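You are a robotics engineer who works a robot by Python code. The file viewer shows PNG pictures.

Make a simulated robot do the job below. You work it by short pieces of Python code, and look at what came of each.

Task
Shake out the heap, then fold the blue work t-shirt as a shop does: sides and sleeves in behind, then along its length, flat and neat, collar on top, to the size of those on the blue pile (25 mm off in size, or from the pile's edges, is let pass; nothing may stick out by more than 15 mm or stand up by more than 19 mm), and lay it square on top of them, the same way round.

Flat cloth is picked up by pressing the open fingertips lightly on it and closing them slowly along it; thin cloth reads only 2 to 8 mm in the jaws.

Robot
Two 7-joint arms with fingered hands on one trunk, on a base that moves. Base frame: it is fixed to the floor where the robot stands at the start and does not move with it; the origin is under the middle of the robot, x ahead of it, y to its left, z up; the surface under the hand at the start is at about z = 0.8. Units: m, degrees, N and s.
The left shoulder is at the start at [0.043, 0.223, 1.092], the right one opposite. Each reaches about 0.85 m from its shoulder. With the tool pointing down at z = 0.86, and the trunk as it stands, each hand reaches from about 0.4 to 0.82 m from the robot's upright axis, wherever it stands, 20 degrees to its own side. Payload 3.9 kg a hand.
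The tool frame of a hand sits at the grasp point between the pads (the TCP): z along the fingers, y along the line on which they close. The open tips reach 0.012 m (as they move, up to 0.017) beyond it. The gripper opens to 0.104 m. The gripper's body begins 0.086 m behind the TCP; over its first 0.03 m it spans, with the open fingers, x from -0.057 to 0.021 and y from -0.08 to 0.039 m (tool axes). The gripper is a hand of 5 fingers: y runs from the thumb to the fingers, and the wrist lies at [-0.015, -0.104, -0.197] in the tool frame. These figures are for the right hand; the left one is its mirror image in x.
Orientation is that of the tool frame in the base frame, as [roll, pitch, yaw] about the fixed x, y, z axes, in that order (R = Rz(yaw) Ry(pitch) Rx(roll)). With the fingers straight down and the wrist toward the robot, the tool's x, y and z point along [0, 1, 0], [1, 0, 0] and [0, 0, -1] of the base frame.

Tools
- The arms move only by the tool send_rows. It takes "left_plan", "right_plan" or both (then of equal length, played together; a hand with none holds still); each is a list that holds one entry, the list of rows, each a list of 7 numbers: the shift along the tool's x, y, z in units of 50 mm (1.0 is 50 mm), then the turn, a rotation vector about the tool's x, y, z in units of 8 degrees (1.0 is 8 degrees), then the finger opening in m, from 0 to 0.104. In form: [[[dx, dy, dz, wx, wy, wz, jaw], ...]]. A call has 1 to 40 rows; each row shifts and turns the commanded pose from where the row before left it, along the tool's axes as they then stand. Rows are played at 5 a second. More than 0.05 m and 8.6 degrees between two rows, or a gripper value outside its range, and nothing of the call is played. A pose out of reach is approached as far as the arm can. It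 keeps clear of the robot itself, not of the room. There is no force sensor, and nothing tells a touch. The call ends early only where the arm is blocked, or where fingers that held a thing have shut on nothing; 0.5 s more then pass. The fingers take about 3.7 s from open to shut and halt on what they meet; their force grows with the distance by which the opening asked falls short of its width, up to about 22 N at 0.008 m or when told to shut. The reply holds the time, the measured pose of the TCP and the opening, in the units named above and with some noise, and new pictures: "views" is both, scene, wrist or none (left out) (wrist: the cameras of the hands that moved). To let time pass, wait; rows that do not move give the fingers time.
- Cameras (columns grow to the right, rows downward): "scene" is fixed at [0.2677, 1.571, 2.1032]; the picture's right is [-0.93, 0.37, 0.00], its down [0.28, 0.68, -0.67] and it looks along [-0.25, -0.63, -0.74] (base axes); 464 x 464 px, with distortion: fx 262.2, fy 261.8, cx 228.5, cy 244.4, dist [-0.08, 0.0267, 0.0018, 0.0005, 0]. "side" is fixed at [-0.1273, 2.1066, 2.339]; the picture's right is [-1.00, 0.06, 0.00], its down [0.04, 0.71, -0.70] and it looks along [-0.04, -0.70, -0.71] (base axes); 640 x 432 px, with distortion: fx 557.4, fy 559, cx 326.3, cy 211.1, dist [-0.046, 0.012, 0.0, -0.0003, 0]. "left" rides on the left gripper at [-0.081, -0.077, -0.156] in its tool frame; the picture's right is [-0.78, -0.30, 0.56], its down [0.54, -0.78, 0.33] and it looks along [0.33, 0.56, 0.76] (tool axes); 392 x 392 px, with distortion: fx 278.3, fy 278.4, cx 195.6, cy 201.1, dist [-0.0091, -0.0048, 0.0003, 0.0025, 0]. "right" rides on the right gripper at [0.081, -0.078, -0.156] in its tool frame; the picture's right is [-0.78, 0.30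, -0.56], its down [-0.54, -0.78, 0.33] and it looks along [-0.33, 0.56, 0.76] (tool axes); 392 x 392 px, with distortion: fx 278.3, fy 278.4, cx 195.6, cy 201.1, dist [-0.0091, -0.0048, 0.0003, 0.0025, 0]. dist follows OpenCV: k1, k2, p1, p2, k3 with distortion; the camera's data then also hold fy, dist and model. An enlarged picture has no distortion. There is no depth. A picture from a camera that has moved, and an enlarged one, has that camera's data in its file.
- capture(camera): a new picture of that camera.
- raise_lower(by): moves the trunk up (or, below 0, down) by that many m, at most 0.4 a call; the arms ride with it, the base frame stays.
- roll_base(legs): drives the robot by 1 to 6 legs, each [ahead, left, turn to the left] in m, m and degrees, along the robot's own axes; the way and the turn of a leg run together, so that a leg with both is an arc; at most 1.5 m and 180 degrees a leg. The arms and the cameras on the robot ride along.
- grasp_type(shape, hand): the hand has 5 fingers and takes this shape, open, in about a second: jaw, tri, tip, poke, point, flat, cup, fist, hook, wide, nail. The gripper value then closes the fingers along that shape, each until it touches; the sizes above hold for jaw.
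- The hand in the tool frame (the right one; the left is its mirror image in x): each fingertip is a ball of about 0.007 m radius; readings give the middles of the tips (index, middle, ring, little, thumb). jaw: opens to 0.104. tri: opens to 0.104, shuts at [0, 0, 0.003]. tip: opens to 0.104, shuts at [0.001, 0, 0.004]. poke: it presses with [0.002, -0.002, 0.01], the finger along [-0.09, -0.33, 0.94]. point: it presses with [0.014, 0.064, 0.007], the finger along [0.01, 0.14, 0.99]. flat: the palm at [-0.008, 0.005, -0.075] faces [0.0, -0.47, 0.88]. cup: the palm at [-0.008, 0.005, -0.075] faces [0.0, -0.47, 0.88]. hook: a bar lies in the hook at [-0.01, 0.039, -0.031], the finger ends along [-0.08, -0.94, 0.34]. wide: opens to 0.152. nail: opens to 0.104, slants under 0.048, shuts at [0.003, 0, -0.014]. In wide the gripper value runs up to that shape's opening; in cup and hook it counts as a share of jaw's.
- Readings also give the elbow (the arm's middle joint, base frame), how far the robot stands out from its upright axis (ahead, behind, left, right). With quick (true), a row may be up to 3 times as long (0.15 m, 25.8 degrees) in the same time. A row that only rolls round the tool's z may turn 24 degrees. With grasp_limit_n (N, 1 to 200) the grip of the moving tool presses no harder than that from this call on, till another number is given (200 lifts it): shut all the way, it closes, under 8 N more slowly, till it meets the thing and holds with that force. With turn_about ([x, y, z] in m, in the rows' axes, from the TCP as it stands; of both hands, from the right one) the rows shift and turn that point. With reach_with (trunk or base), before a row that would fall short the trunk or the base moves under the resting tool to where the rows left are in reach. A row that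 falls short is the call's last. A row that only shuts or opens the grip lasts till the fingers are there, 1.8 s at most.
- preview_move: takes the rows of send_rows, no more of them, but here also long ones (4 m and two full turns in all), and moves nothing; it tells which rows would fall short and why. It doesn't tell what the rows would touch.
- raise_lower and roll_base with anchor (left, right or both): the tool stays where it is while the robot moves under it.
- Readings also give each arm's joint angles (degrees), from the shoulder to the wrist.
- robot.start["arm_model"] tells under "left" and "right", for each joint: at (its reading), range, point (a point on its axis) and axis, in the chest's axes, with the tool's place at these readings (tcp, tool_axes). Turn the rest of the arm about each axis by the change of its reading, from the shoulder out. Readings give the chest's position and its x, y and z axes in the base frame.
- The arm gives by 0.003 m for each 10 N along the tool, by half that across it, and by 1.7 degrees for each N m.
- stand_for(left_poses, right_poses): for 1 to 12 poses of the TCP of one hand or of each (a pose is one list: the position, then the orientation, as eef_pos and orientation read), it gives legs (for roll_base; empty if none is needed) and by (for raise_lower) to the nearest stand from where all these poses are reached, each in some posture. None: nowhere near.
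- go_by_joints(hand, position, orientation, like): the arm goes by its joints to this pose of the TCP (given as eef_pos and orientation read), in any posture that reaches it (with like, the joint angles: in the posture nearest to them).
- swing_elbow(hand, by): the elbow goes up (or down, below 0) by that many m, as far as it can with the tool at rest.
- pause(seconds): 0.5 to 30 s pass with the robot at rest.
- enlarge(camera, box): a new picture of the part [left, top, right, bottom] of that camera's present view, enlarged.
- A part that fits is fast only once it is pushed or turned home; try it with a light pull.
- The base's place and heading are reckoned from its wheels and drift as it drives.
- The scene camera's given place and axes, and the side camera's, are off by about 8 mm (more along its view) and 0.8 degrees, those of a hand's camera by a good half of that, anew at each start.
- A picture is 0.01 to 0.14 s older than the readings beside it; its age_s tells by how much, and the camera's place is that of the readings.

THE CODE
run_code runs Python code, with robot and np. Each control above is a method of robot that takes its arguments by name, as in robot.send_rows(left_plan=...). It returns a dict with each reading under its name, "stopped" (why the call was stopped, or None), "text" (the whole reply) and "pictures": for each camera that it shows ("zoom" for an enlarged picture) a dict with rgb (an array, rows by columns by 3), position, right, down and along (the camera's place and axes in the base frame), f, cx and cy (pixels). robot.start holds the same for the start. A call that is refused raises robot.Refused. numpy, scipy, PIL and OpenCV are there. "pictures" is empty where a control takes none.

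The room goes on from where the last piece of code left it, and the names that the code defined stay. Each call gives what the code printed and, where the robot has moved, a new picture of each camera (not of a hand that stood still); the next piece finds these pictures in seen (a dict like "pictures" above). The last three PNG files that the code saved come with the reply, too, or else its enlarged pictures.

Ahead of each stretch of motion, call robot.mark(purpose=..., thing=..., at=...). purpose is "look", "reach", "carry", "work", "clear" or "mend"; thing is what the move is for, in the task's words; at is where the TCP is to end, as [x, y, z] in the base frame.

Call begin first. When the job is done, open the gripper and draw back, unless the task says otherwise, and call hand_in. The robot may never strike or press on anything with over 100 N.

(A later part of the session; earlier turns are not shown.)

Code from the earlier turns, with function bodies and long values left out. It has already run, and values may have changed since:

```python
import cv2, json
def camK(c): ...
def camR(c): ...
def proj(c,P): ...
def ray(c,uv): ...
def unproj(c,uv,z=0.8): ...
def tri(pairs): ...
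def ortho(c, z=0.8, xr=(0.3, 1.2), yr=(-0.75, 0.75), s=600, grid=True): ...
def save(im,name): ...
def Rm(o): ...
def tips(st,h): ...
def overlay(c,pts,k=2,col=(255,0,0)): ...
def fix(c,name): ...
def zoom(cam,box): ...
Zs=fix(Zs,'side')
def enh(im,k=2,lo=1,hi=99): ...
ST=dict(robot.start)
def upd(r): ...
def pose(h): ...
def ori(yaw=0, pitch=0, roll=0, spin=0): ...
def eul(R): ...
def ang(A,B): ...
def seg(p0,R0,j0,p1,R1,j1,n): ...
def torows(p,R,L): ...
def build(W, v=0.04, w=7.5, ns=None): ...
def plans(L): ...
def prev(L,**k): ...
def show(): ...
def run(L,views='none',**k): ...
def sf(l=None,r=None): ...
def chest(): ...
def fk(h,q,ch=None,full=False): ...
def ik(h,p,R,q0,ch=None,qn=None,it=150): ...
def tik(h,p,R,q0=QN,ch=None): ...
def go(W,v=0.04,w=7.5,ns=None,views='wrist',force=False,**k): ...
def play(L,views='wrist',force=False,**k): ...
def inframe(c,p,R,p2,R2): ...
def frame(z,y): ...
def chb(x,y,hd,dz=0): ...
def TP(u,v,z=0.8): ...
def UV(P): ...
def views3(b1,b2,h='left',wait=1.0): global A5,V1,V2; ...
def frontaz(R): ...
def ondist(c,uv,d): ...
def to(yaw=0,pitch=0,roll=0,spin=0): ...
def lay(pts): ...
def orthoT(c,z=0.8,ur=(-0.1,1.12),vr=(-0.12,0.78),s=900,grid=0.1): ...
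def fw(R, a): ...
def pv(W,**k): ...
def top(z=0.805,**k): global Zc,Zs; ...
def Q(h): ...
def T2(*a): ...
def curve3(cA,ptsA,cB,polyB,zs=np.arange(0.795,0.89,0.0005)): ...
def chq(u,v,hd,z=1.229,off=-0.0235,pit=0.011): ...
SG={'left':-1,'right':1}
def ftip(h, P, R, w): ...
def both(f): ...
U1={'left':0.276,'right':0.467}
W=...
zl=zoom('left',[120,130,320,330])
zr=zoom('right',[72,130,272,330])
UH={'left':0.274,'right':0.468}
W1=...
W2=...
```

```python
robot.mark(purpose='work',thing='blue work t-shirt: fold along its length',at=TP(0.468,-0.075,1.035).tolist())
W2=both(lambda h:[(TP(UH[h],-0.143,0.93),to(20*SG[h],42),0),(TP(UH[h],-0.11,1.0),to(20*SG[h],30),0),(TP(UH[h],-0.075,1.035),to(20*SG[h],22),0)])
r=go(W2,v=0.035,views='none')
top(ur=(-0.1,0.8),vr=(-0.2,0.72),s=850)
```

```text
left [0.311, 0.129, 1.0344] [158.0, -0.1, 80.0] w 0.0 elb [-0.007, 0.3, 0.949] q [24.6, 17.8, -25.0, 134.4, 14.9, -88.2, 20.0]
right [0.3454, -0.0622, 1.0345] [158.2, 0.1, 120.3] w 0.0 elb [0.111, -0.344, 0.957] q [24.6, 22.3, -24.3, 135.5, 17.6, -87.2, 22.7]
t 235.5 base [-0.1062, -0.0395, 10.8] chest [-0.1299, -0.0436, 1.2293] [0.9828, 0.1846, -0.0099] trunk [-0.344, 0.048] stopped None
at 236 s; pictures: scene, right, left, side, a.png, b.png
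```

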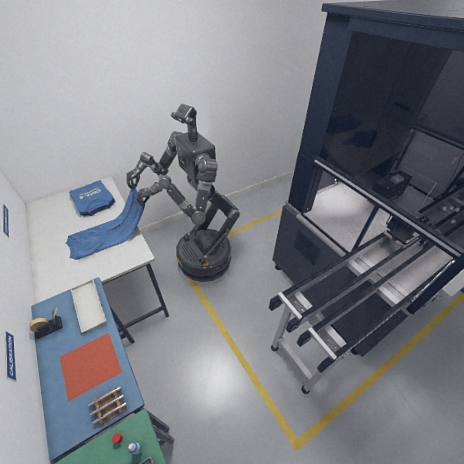

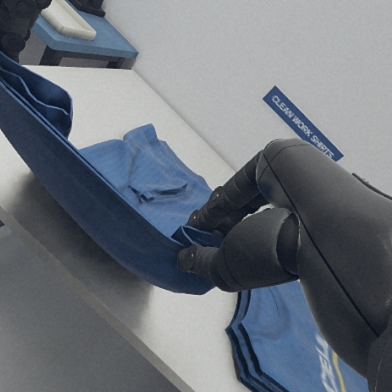

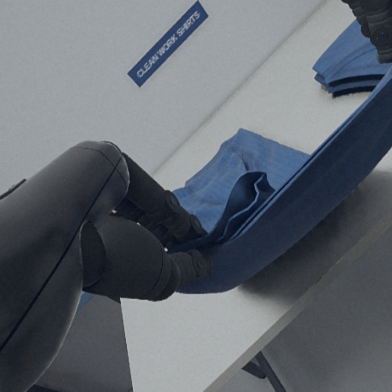

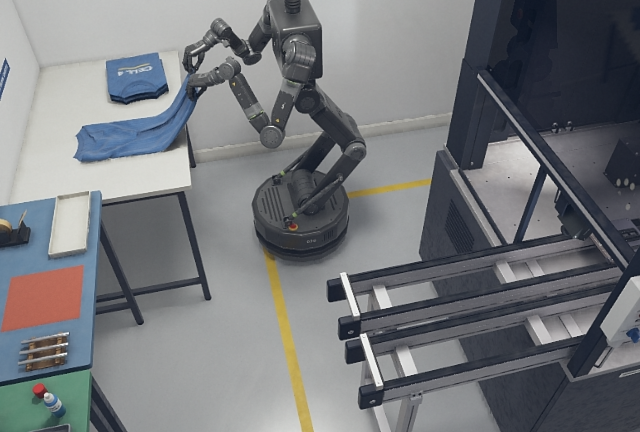

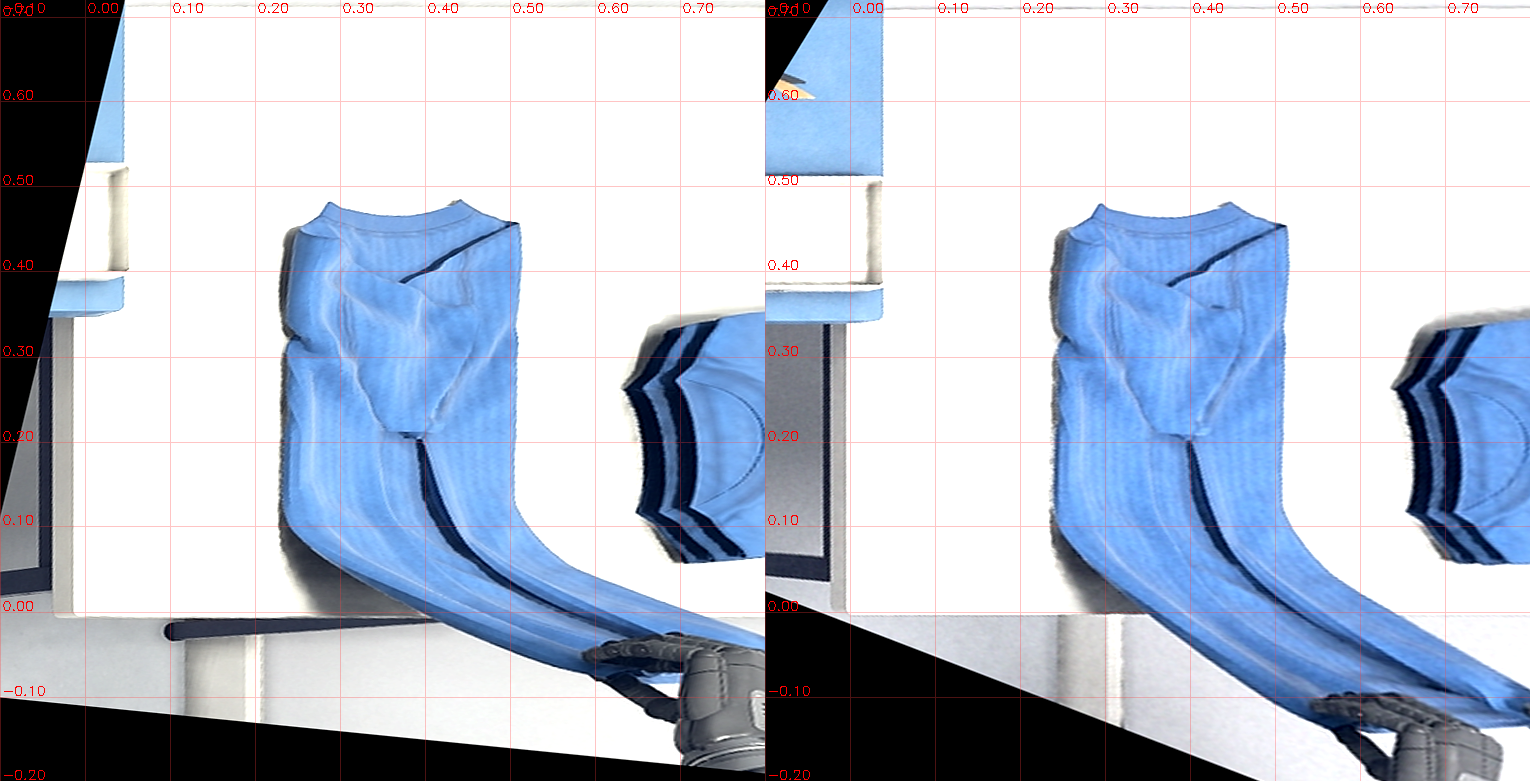

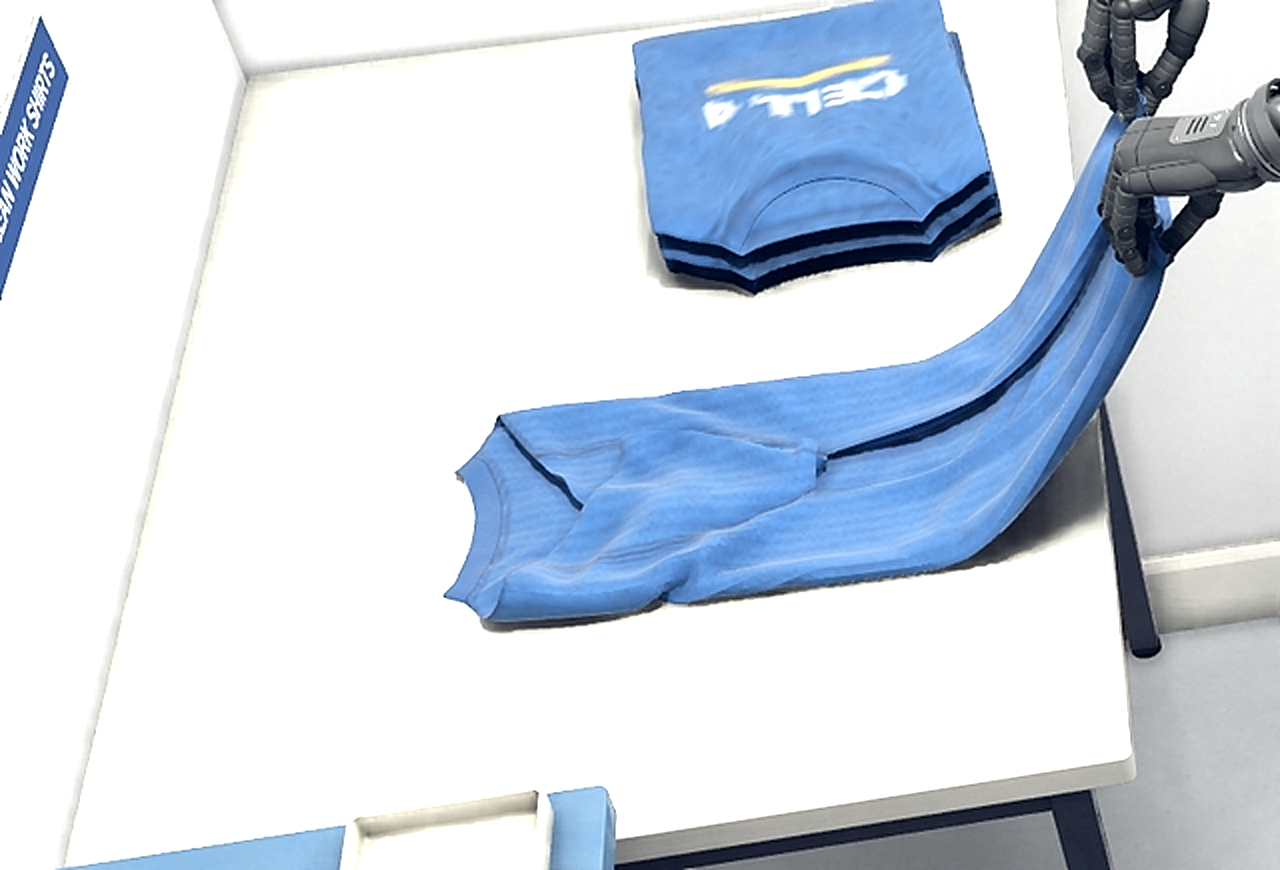

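```python
robot.mark(purpose='work',thing='blue work t-shirt: fold along its length',at=TP(0.466,0.435,0.84).tolist())
r=go(both(lambda h:[(TP(UH[h]-0.002,-0.04,1.066),to(18*SG[h],12),0)]),v=0.03,views='none')
r=upd(robot.roll_base(legs=[[0.345,0,-0.6]])); show()
print(UV(np.array([*ST['robot x, y, heading'][:2],0])).round(3), UV(pose('left')[0]).round(3), UV(pose('right')[0]).round(3))
top(ur=(-0.1,0.8),vr=(-0.1,0.72),s=850)
```

```text
left [0.3441, 0.1374, 1.0661] [168.1, 0.1, 82.4] w 0.0 elb [0.07, 0.287, 0.993] q [39.9, 12.9, -24.2, 123.0, 21.1, -102.9, 20.4]
right [0.3777, -0.0537, 1.0669] [168.0, -0.2, 118.2] w 0.0 elb [0.179, -0.301, 0.998] q [40.3, 16.9, -24.6, 124.2, 24.2, -102.0, 23.0]
t 236.6 base [-0.1062, -0.0395, 10.8] chest [-0.1298, -0.0436, 1.2292] [0.9828, 0.1846, -0.01] trunk [-0.344, 0.048] stopped None
left [0.6814, 0.1938, 1.0646] [168.2, 0.1, 81.6] w 0.0 elb [0.407, 0.347, 0.992] q [39.8, 13.0, -24.2, 122.8, 21.0, -102.7, 20.3]
right [0.7133, 0.002, 1.0656] [168.1, -0.2, 117.3] w 0.0 elb [0.508, -0.243, 0.998] q [40.4, 16.9, -24.6, 123.8, 24.1, -101.8, 22.9]
t 239.6 base [0.2268, 0.023, 9.9] chest [0.2045, 0.019, 1.2293] [0.9852, 0.1709, -0.0114] trunk [-0.343, 0.048] stopped None
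[[ 0.364 -0.176  0.   ]] [[0.275 0.301 1.065]] [[0.47  0.299 1.066]]
at 240 s; pictures: scene, right, left, side, a.png, b.png
```

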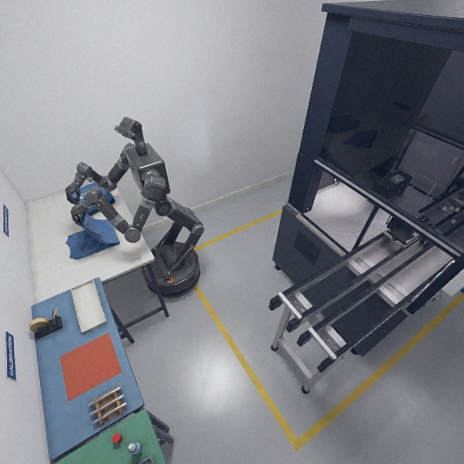

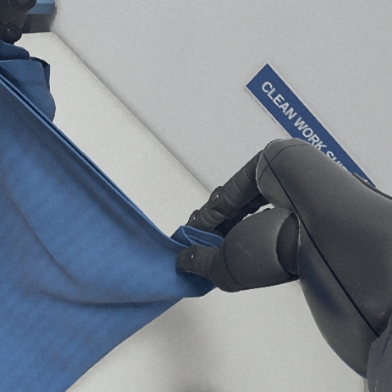

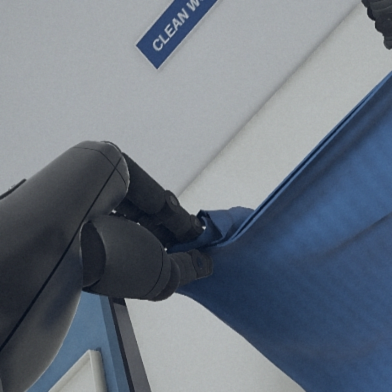

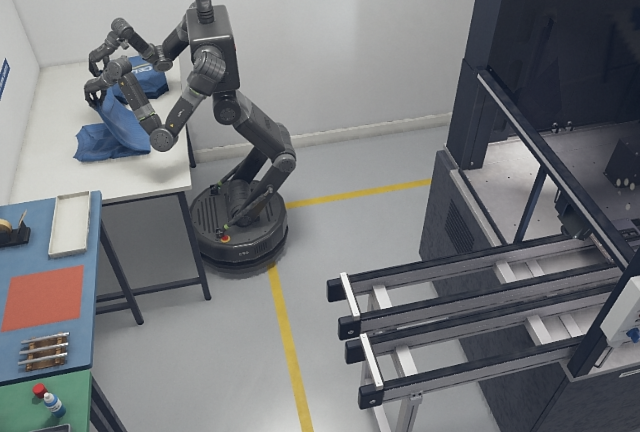

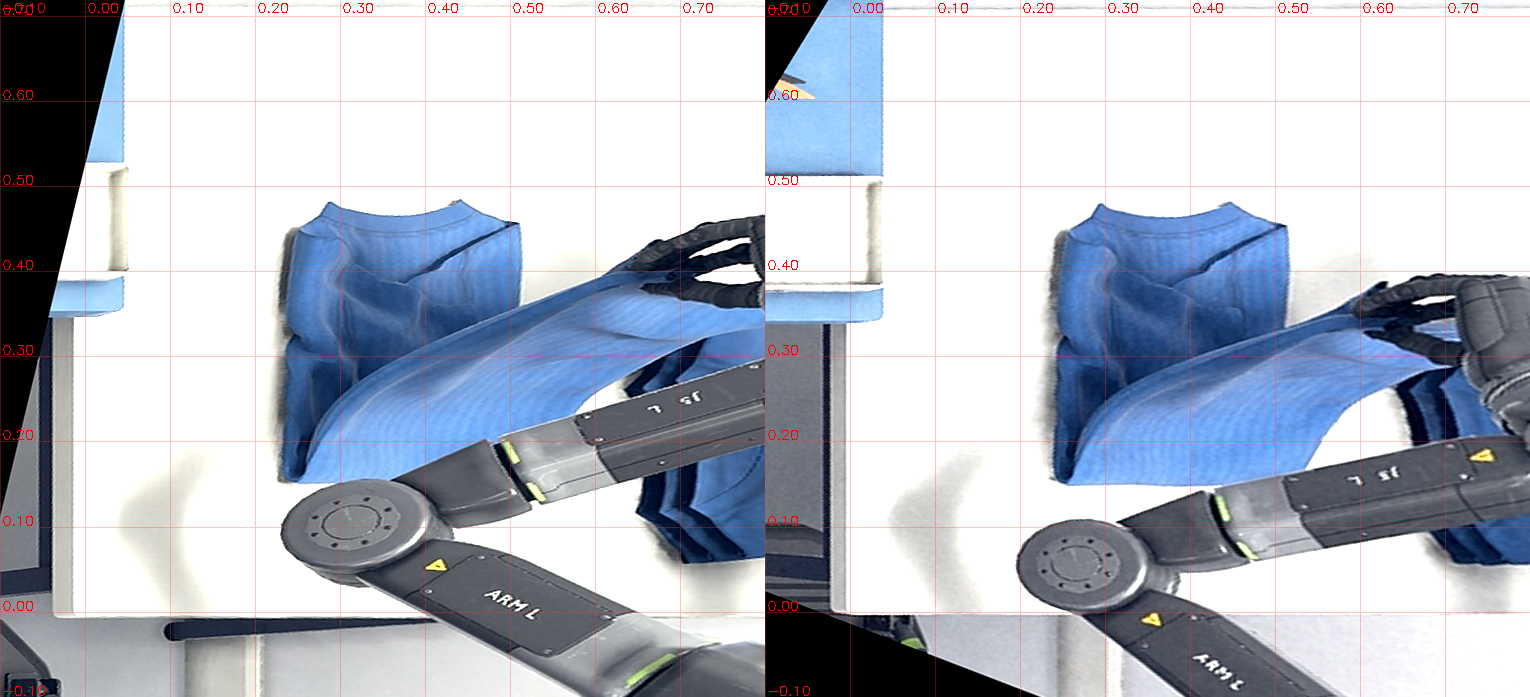

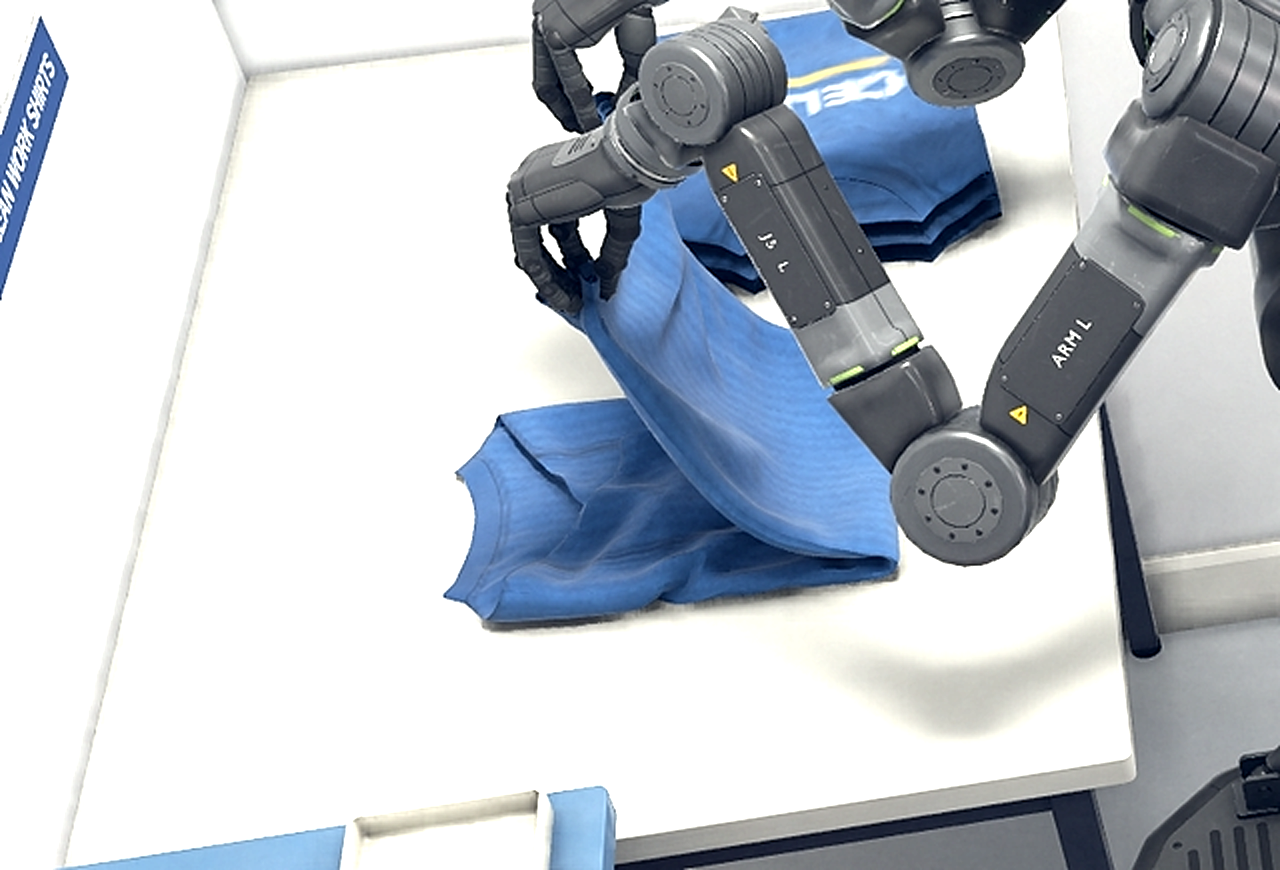

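```python
z1=zoom('side',[75,55,135,115]); z2=zoom('scene',[60,160,120,220])
P=np.vstack([tips(ST,'left'),tips(ST,'right')])
save(np.hstack([cv2.resize(overlay(z1,P),(800,800)),cv2.resize(overlay(z2,P),(800,800))]),'a.png')
cl=fix(robot.capture(camera='left')['pictures']['left'],'left'); cr=fix(robot.capture(camera='right')['pictures']['right'],'right')
save(np.hstack([orthoT(c,0.80,ur=(-0.1,0.9),vr=(0.2,0.8),s=800) for c in (cl,cr)]),'b.png')
```

```text
at 240 s; pictures: a.png, b.png
```

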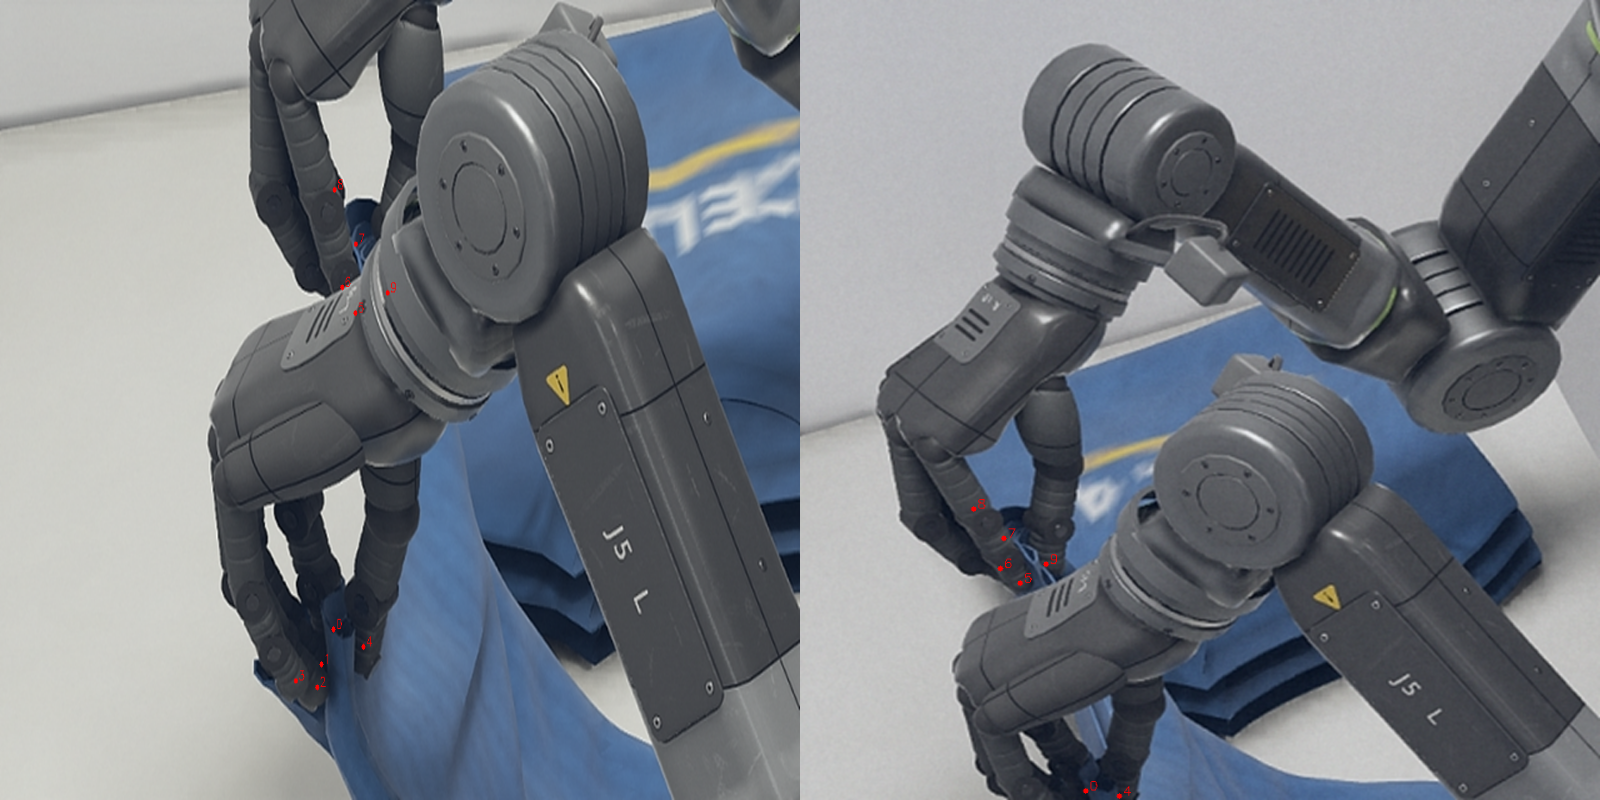

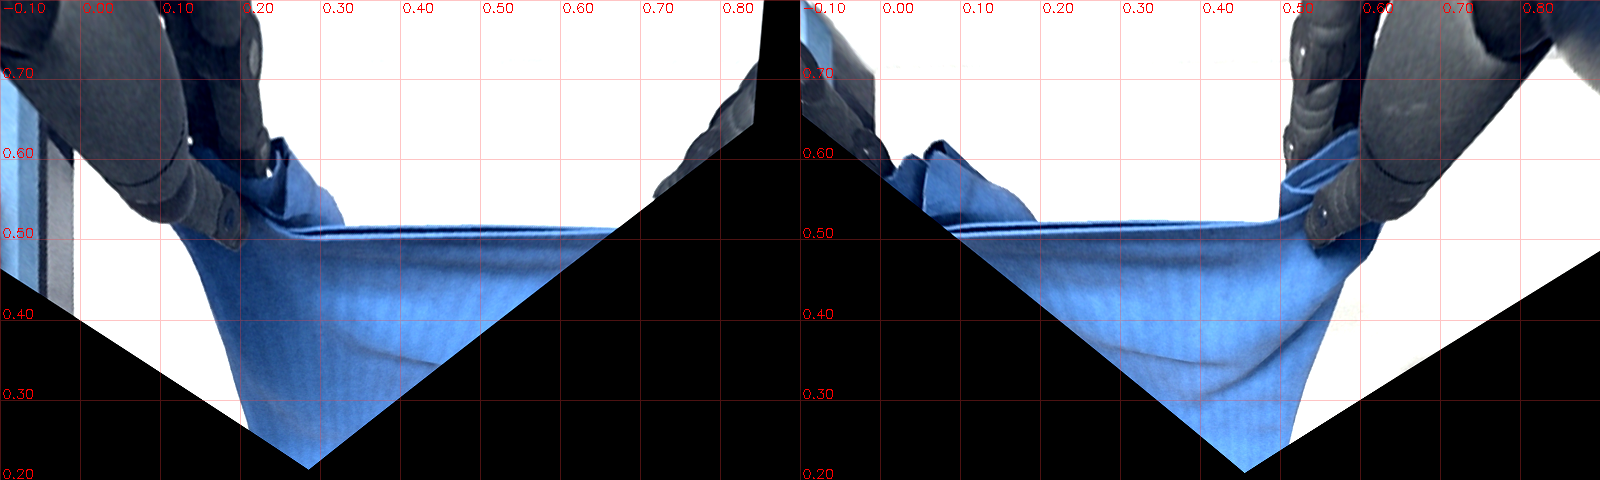

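```python
UH={'left':0.270,'right':0.466}
for yaw,p,v in [(18,12,0.12),(30,10,0.12),(40,5,0.115),(35,-5,0.115),(45,15,0.11)]:
    print(yaw,p,v,end=' '); pv(both(lambda h:[(TP(UH[h],0.2,1.115),to((18+yaw)/2*SG[h],p),0),(TP(UH[h],v,1.12),to(yaw*SG[h],p),0)]))
```

```text
18 12 0.12 ['left hand would fall short: row 4, 5, 6 (row 4: joint 4, 6 at its end (1 is at the shoulder); short by 0.017 m and 0.0 degrees; the last pose is in reach with the trunk moved by -0.15 m; with reach_with the robot looks f', 'right hand would fall short: row 4, 5, 6 (row 4: joint 4, 6 at its end (1 is at the shoulder); short by 0.017 m and 0.0 degrees; the last pose is in reach with the trunk moved by -0.15 m; with reach_with the robot looks ']
30 10 0.12 ['left hand would fall short: row 4, 5, 6 (row 4: joint 4, 6 at its end (1 is at the shoulder); short by 0.005 m and 0.0 degrees; the last pose is in reach with the trunk moved by -0.15 m; with reach_with the robot looks f', 'right hand would fall short: row 4, 5, 6 (row 4: joint 4, 6 at its end (1 is at the shoulder); short by 0.004 m and 0.0 degrees; the last pose is in reach with the trunk moved by -0.15 m; with reach_with the robot looks ']
40 5 0.115 ['left hand would fall short: row 5, 6 (row 5: joint 4 at its end (1 is at the shoulder); short by 0.006 m and 1.0 degrees; the last pose is in reach with the trunk moved by -0.1 m; with reach_with the robot looks for a pl', 'right hand would fall short: row 5, 6 (row 5: joint 4 at its end (1 is at the shoulder); short by 0.004 m and 0.0 degrees; the last pose is in reach with the trunk moved by -0.1 m; with reach_with the robot looks for a p']
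35 -5 0.115 ['every row is in reach']
45 15 0.11 ['left hand would fall short: row 4, 5, 6 (row 4: joint 4 at its end (1 is at the shoulder); short by 0.017 m and 2.0 degrees; the last pose is in reach with the trunk moved by -0.15 m; with reach_with the robot looks for ', 'right hand would fall short: row 4, 5, 6 (row 4: joint 4 at its end (1 is at the shoulder); short by 0.016 m and 2.0 degrees; the last pose is in reach with the trunk moved by -0.15 m; with reach_with the robot looks for']
at 240 s; pictures: scene, side
```

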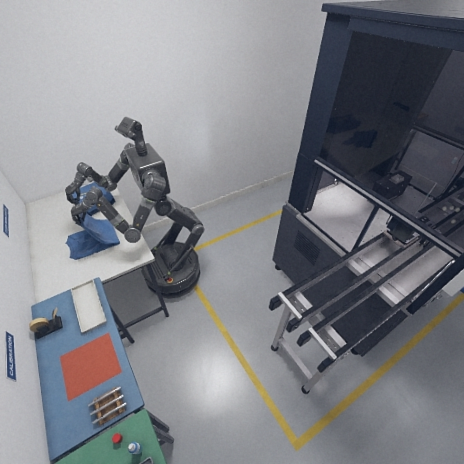

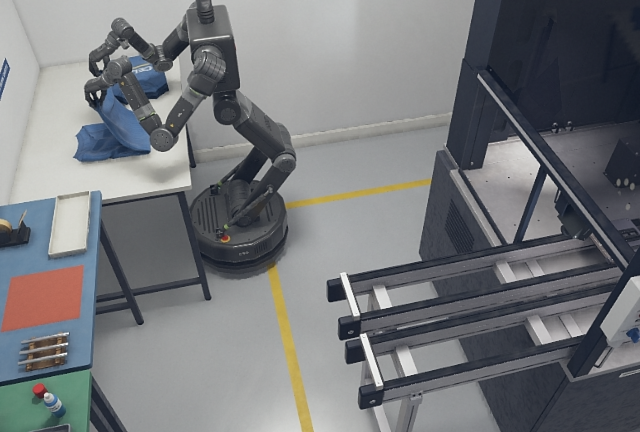

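```python
UH={'left':0.271,'right':0.464}
W=both(lambda h:[(TP(UH[h],0.335,1.0),to(15*SG[h],2,4*SG[h]),0),(TP(UH[h],0.385,0.925),to(11*SG[h],-9,8*SG[h]),0),(TP(UH[h],0.422,0.868),to(8*SG[h],-16,10*SG[h]),0),(TP(UH[h],0.436,0.843),to(8*SG[h],-20,10*SG[h]),0)])
for i in range(4):
    c=[W[h][i][0]+W[h][i][1]@np.array([0.081*SG[h],-0.078,-0.156]) for h in SG]; print(round(np.linalg.norm(c[0]-c[1]),3))
r=go(W,v=0.035,views='none')
top(ur=(-0.1,0.8),vr=(-0.1,0.72),s=850)
cl=fix(robot.capture(camera='left')['pictures']['left'],'left'); cr=fix(robot.capture(camera='right')['pictures']['right'],'right'); save(np.hstack([enh(cl['rgb']),enh(cr['rgb'])]),'c.png')
```

```text
0.101
0.101
0.103
0.1
left [0.8118, 0.2225, 0.844] [-160.2, 10.0, 92.0] w 0.0 elb [0.475, 0.312, 1.058] q [56.0, 5.3, -33.4, 45.1, 36.2, -75.0, 11.9]
right [0.8455, 0.0328, 0.844] [-160.0, -9.9, 108.4] w 0.0 elb [0.559, -0.162, 1.06] q [56.5, 4.8, -33.2, 43.8, 36.1, -74.9, 10.8]
t 243.2 base [0.2268, 0.023, 9.9] chest [0.2053, 0.0192, 1.2294] [0.9852, 0.1707, -0.012] trunk [-0.343, 0.048] stopped None
at 243 s; pictures: scene, right, left, side, a.png, b.png, c.png
```

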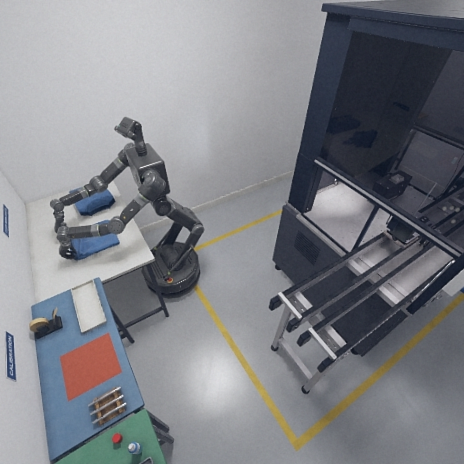

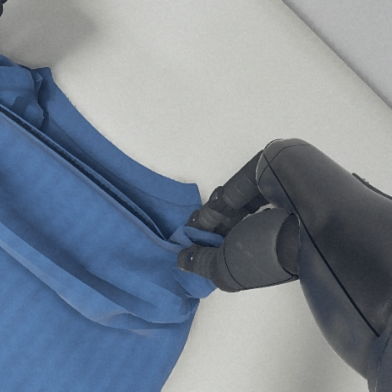

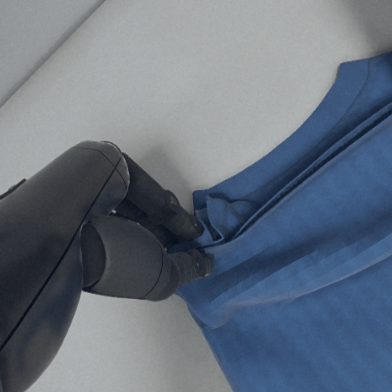

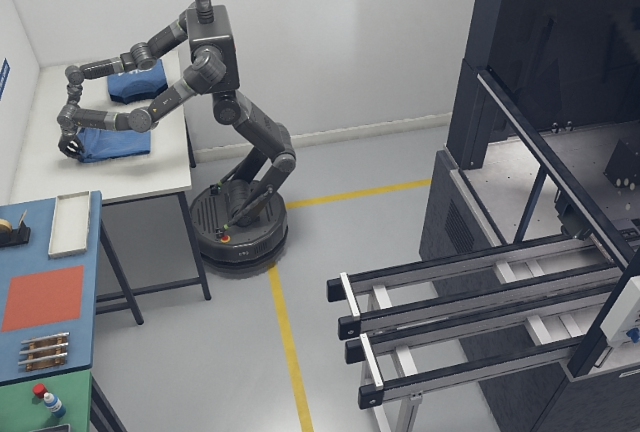

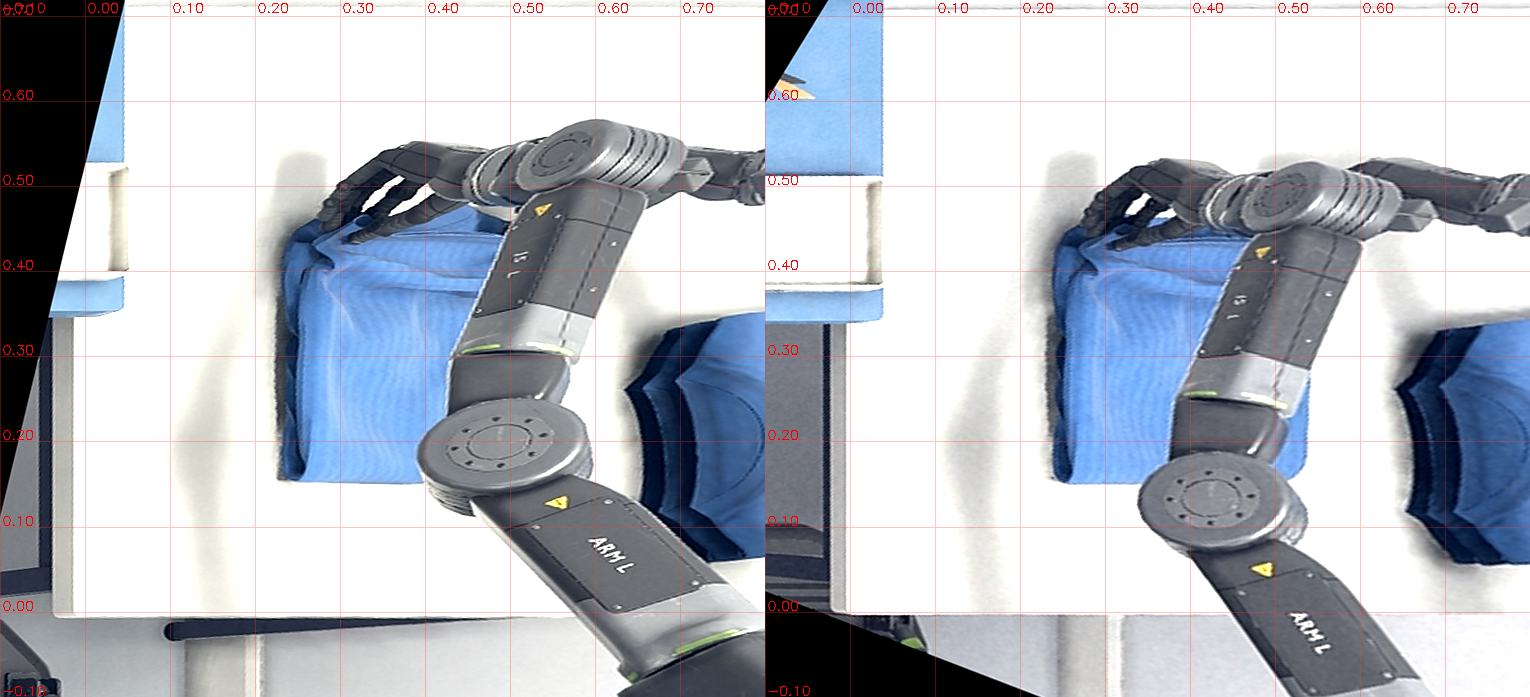

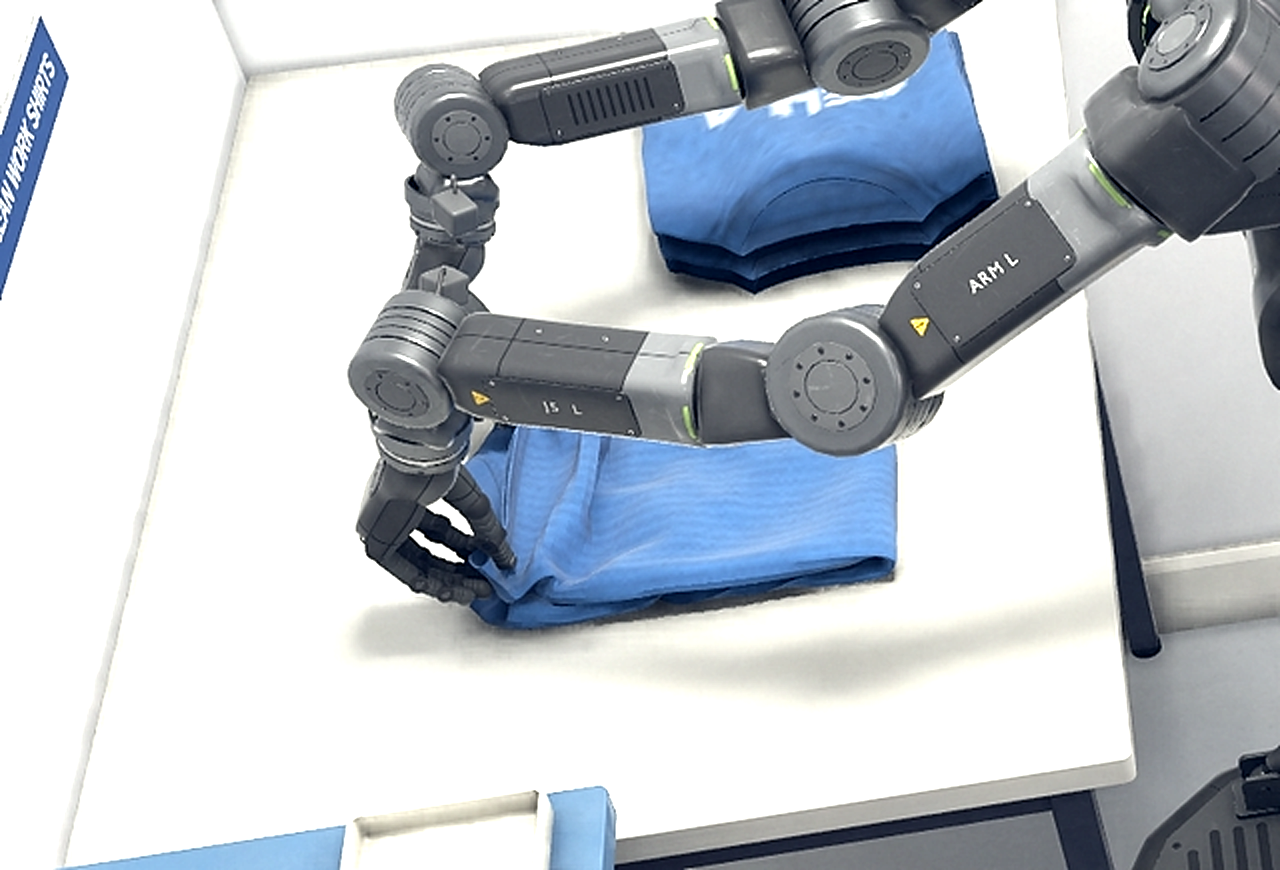

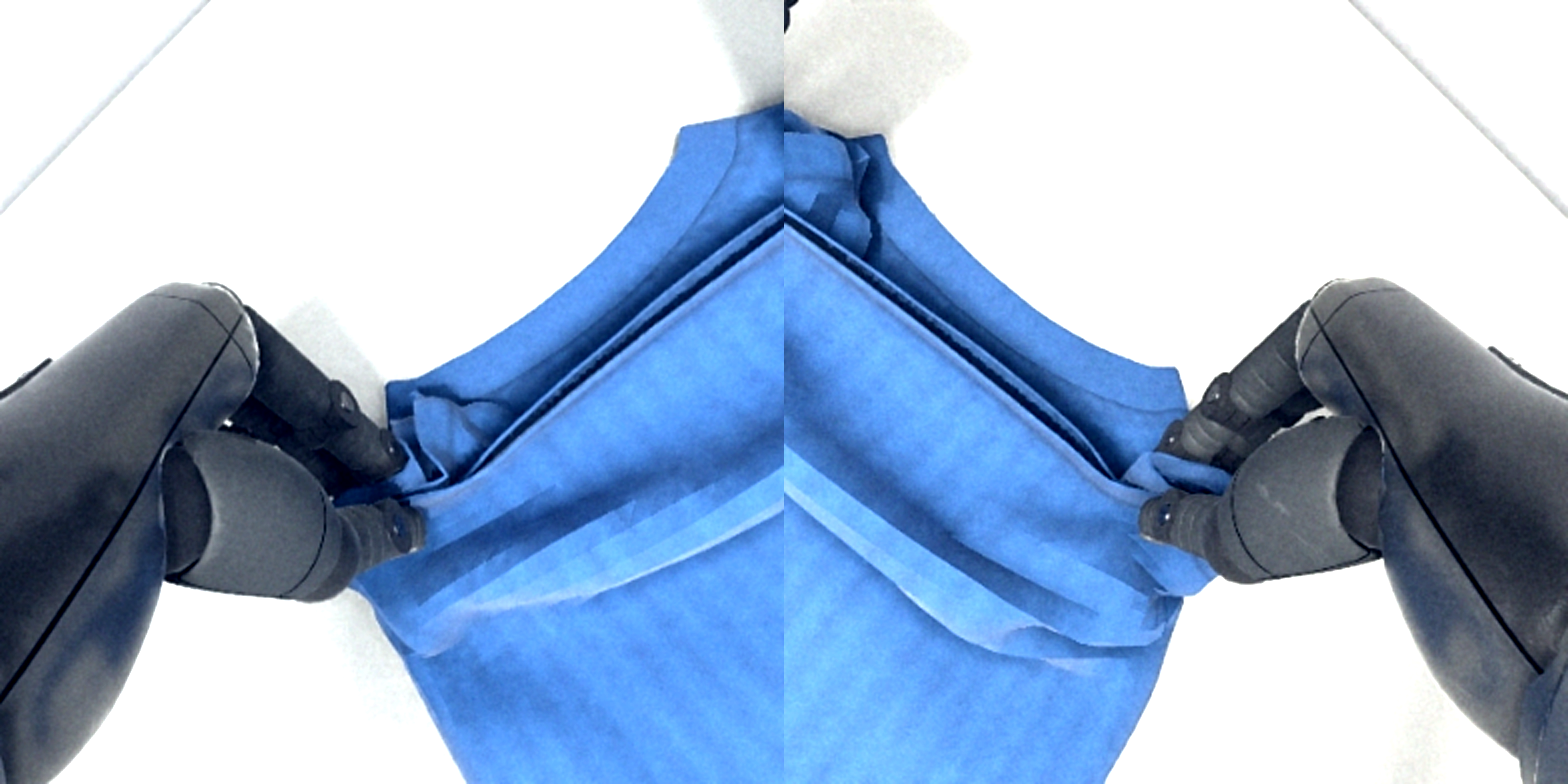

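```python
robot.mark(purpose='reach',thing='blue work t-shirt: shoulder corners',at=TP(0.483,0.44,0.885).tolist())
UC={'left':0.248,'right':0.483}
W=both(lambda h:[(TP(UH[h]+0.002*SG[h],0.446,0.836),to(6*SG[h],-22,10*SG[h]),0),(TP(UH[h]+0.002*SG[h],0.456,0.837),None,0.024),(TP(UH[h]+0.004*SG[h],0.468,0.855),to(4*SG[h],-20,9*SG[h]),0.04),(TP(UC[h],0.45,0.89),to(0,-12,6*SG[h]),0.055)])
r=go(W,v=0.02,ns=[2,3,2,2],views='none')
top(ur=(-0.1,0.8),vr=(-0.1,0.72),s=850)
cl=fix(robot.capture(camera='left')['pictures']['left'],'left'); cr=fix(robot.capture(camera='right')['pictures']['right'],'right'); save(np.hstack([enh(cl['rgb']),enh(cr['rgb'])]),'c.png')
```

```text
left [0.8211, 0.2458, 0.8904] [-167.9, 6.0, 100.2] w 0.0519 elb [0.462, 0.337, 1.048] q [53.7, 10.0, -34.6, 61.0, 28.4, -78.7, 26.2]
right [0.8632, 0.0151, 0.89] [-168.0, -6.1, 99.8] w 0.0528 elb [0.554, -0.191, 1.049] q [53.9, 9.6, -34.4, 60.2, 28.2, -78.2, 25.5]
t 245.6 base [0.2268, 0.023, 9.9] chest [0.205, 0.0192, 1.2294] [0.9852, 0.1707, -0.0118] trunk [-0.343, 0.048] stopped None
at 246 s; pictures: scene, right, left, side, a.png, b.png, c.png
```

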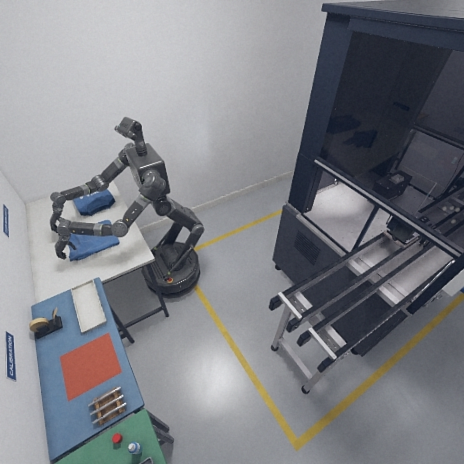

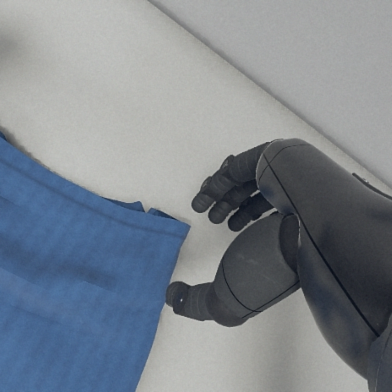

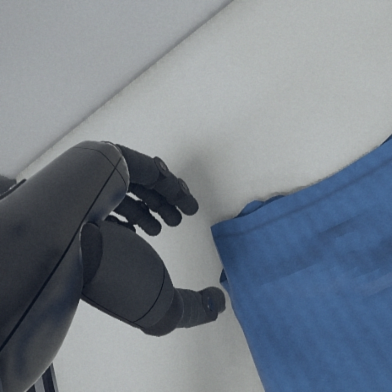

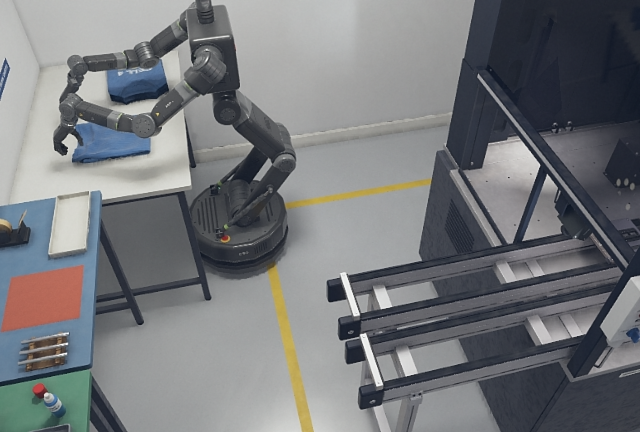

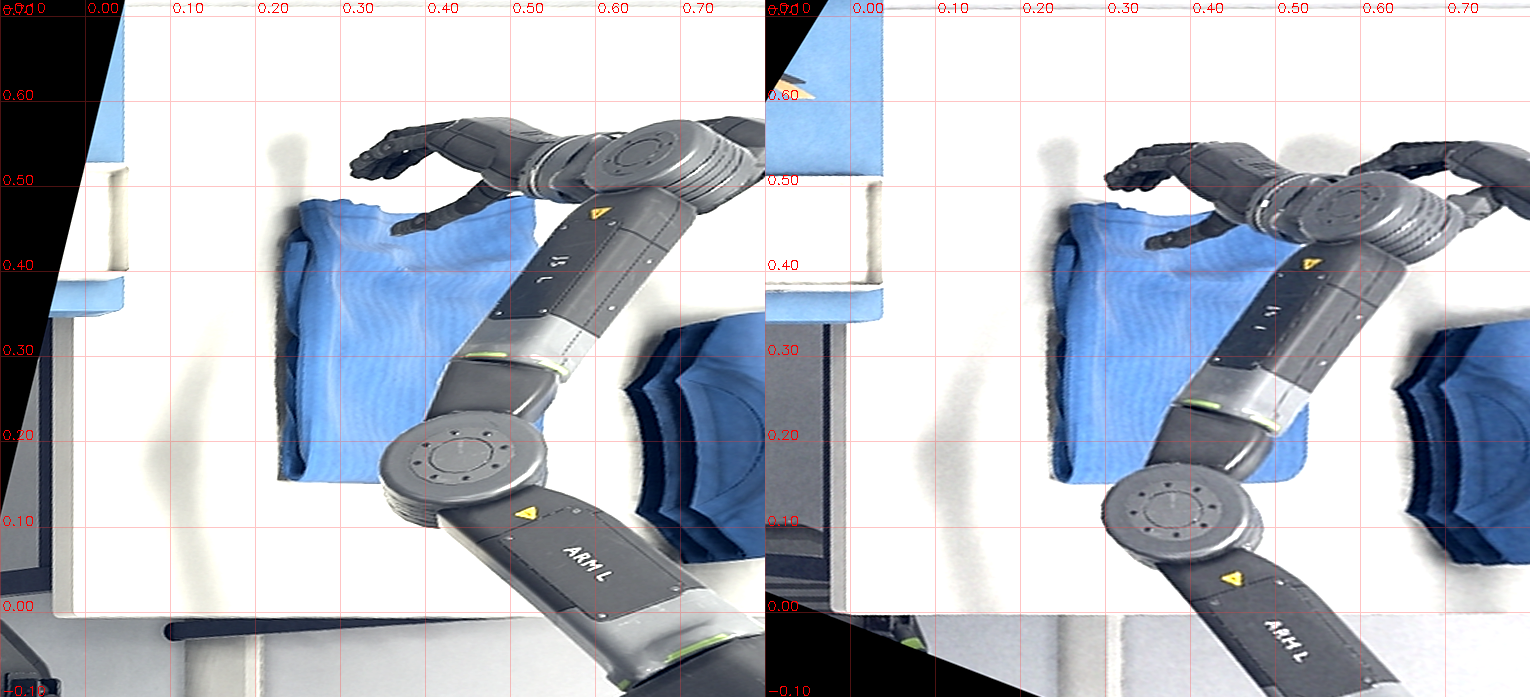

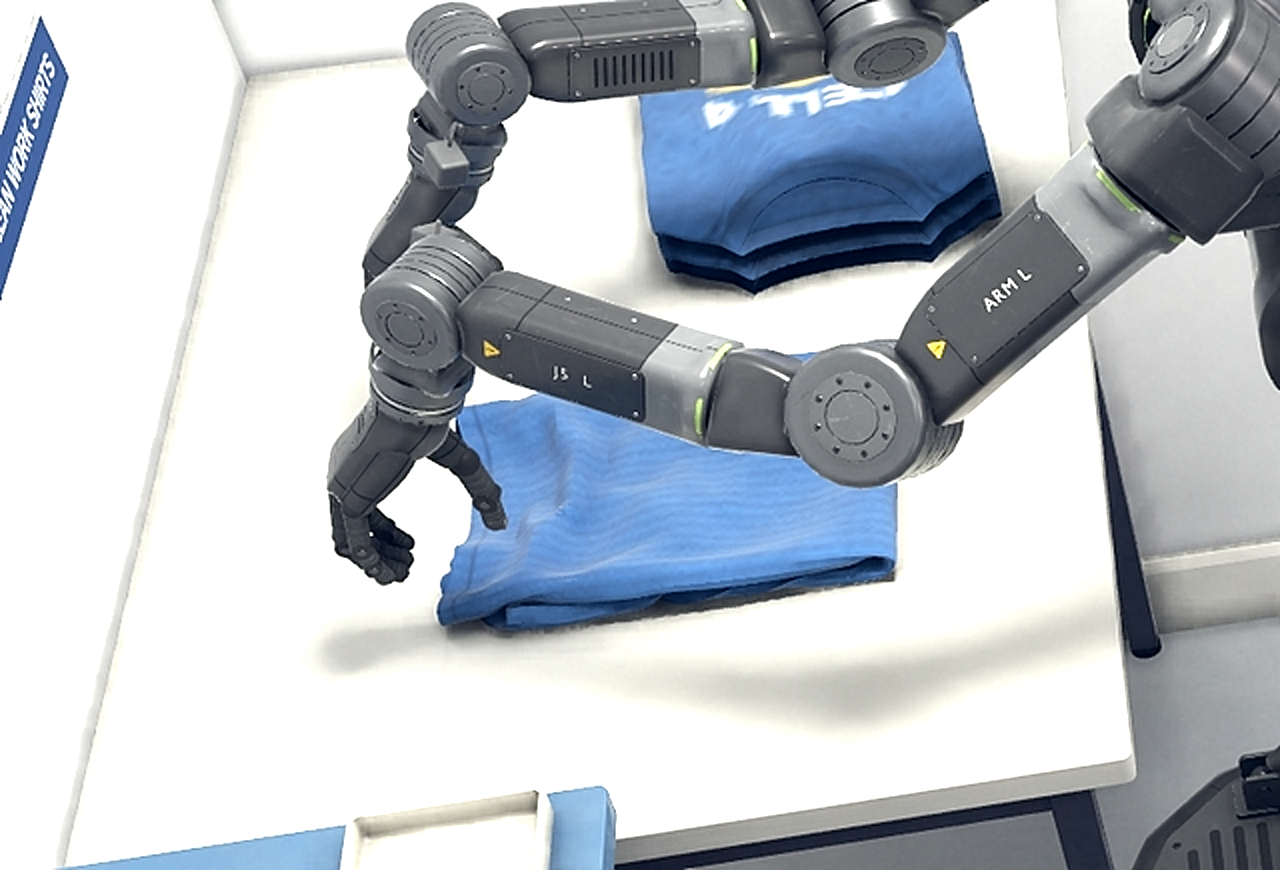

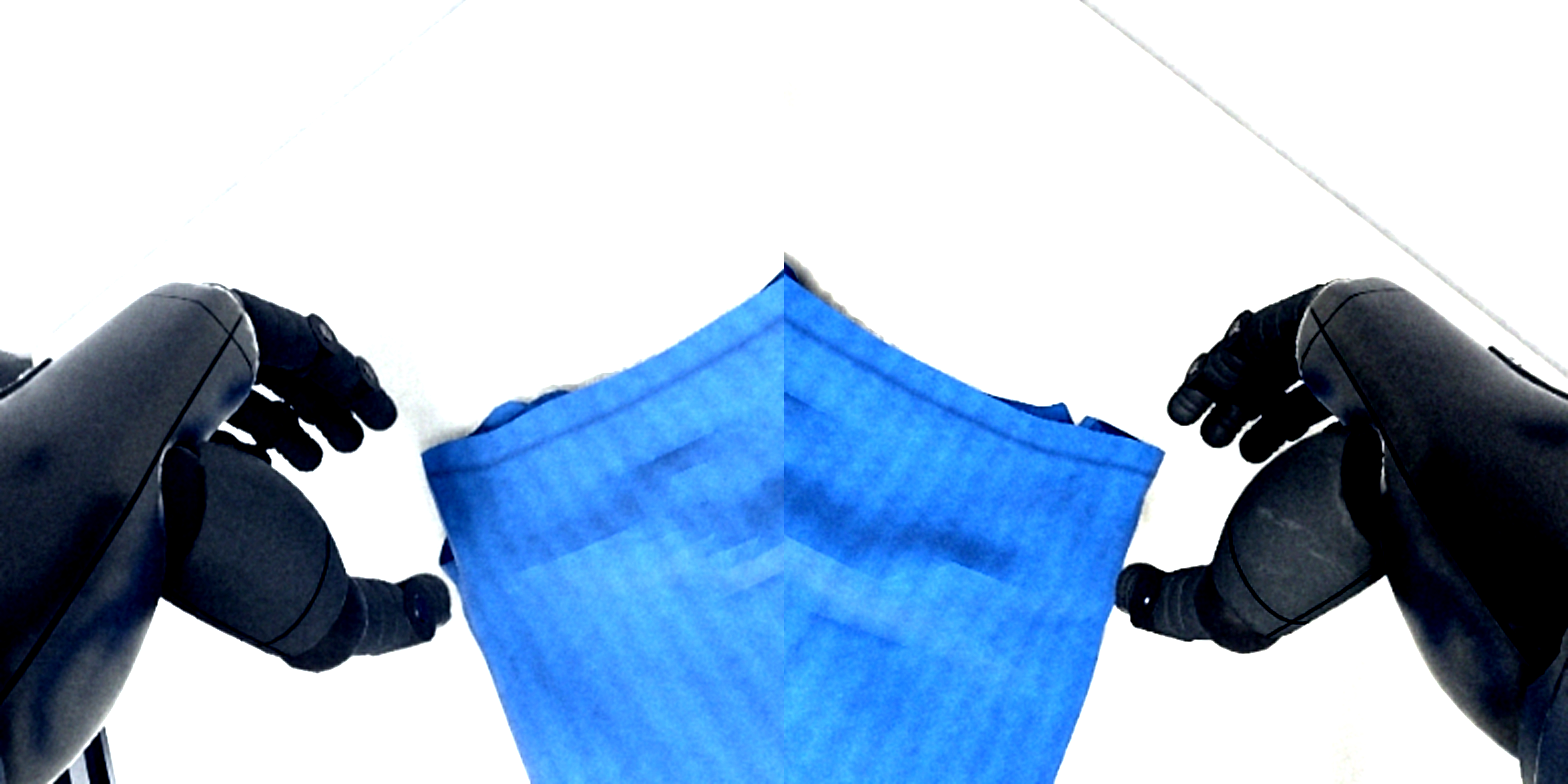

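```python
z1=zoom('side',[58,128,112,168]); z2=zoom('scene',[58,228,104,274])
save(enh(z1['rgb']),'a.png'); save(enh(z2['rgb']),'b.png')
T2((cl,(422,453)),(Zs,(438,617)))
T2((cr,(1165-784,452)),(Zs,(456,408)))
save(np.vstack([orthoT(c,0.82,ur=(0.2,0.55),vr=(0.36,0.52),s=3000,grid=0.05) for c in (cl,cr)]),'c.png')
```

```text
[0.247 0.48  0.816] [array([0.6, 0.8]), array([-0.6,  0.1])]
[0.49  0.481 0.83 ] [array([-0.8,  1.7]), array([-1.1,  0. ])]
at 246 s; pictures: a.png, b.png, c.png
```

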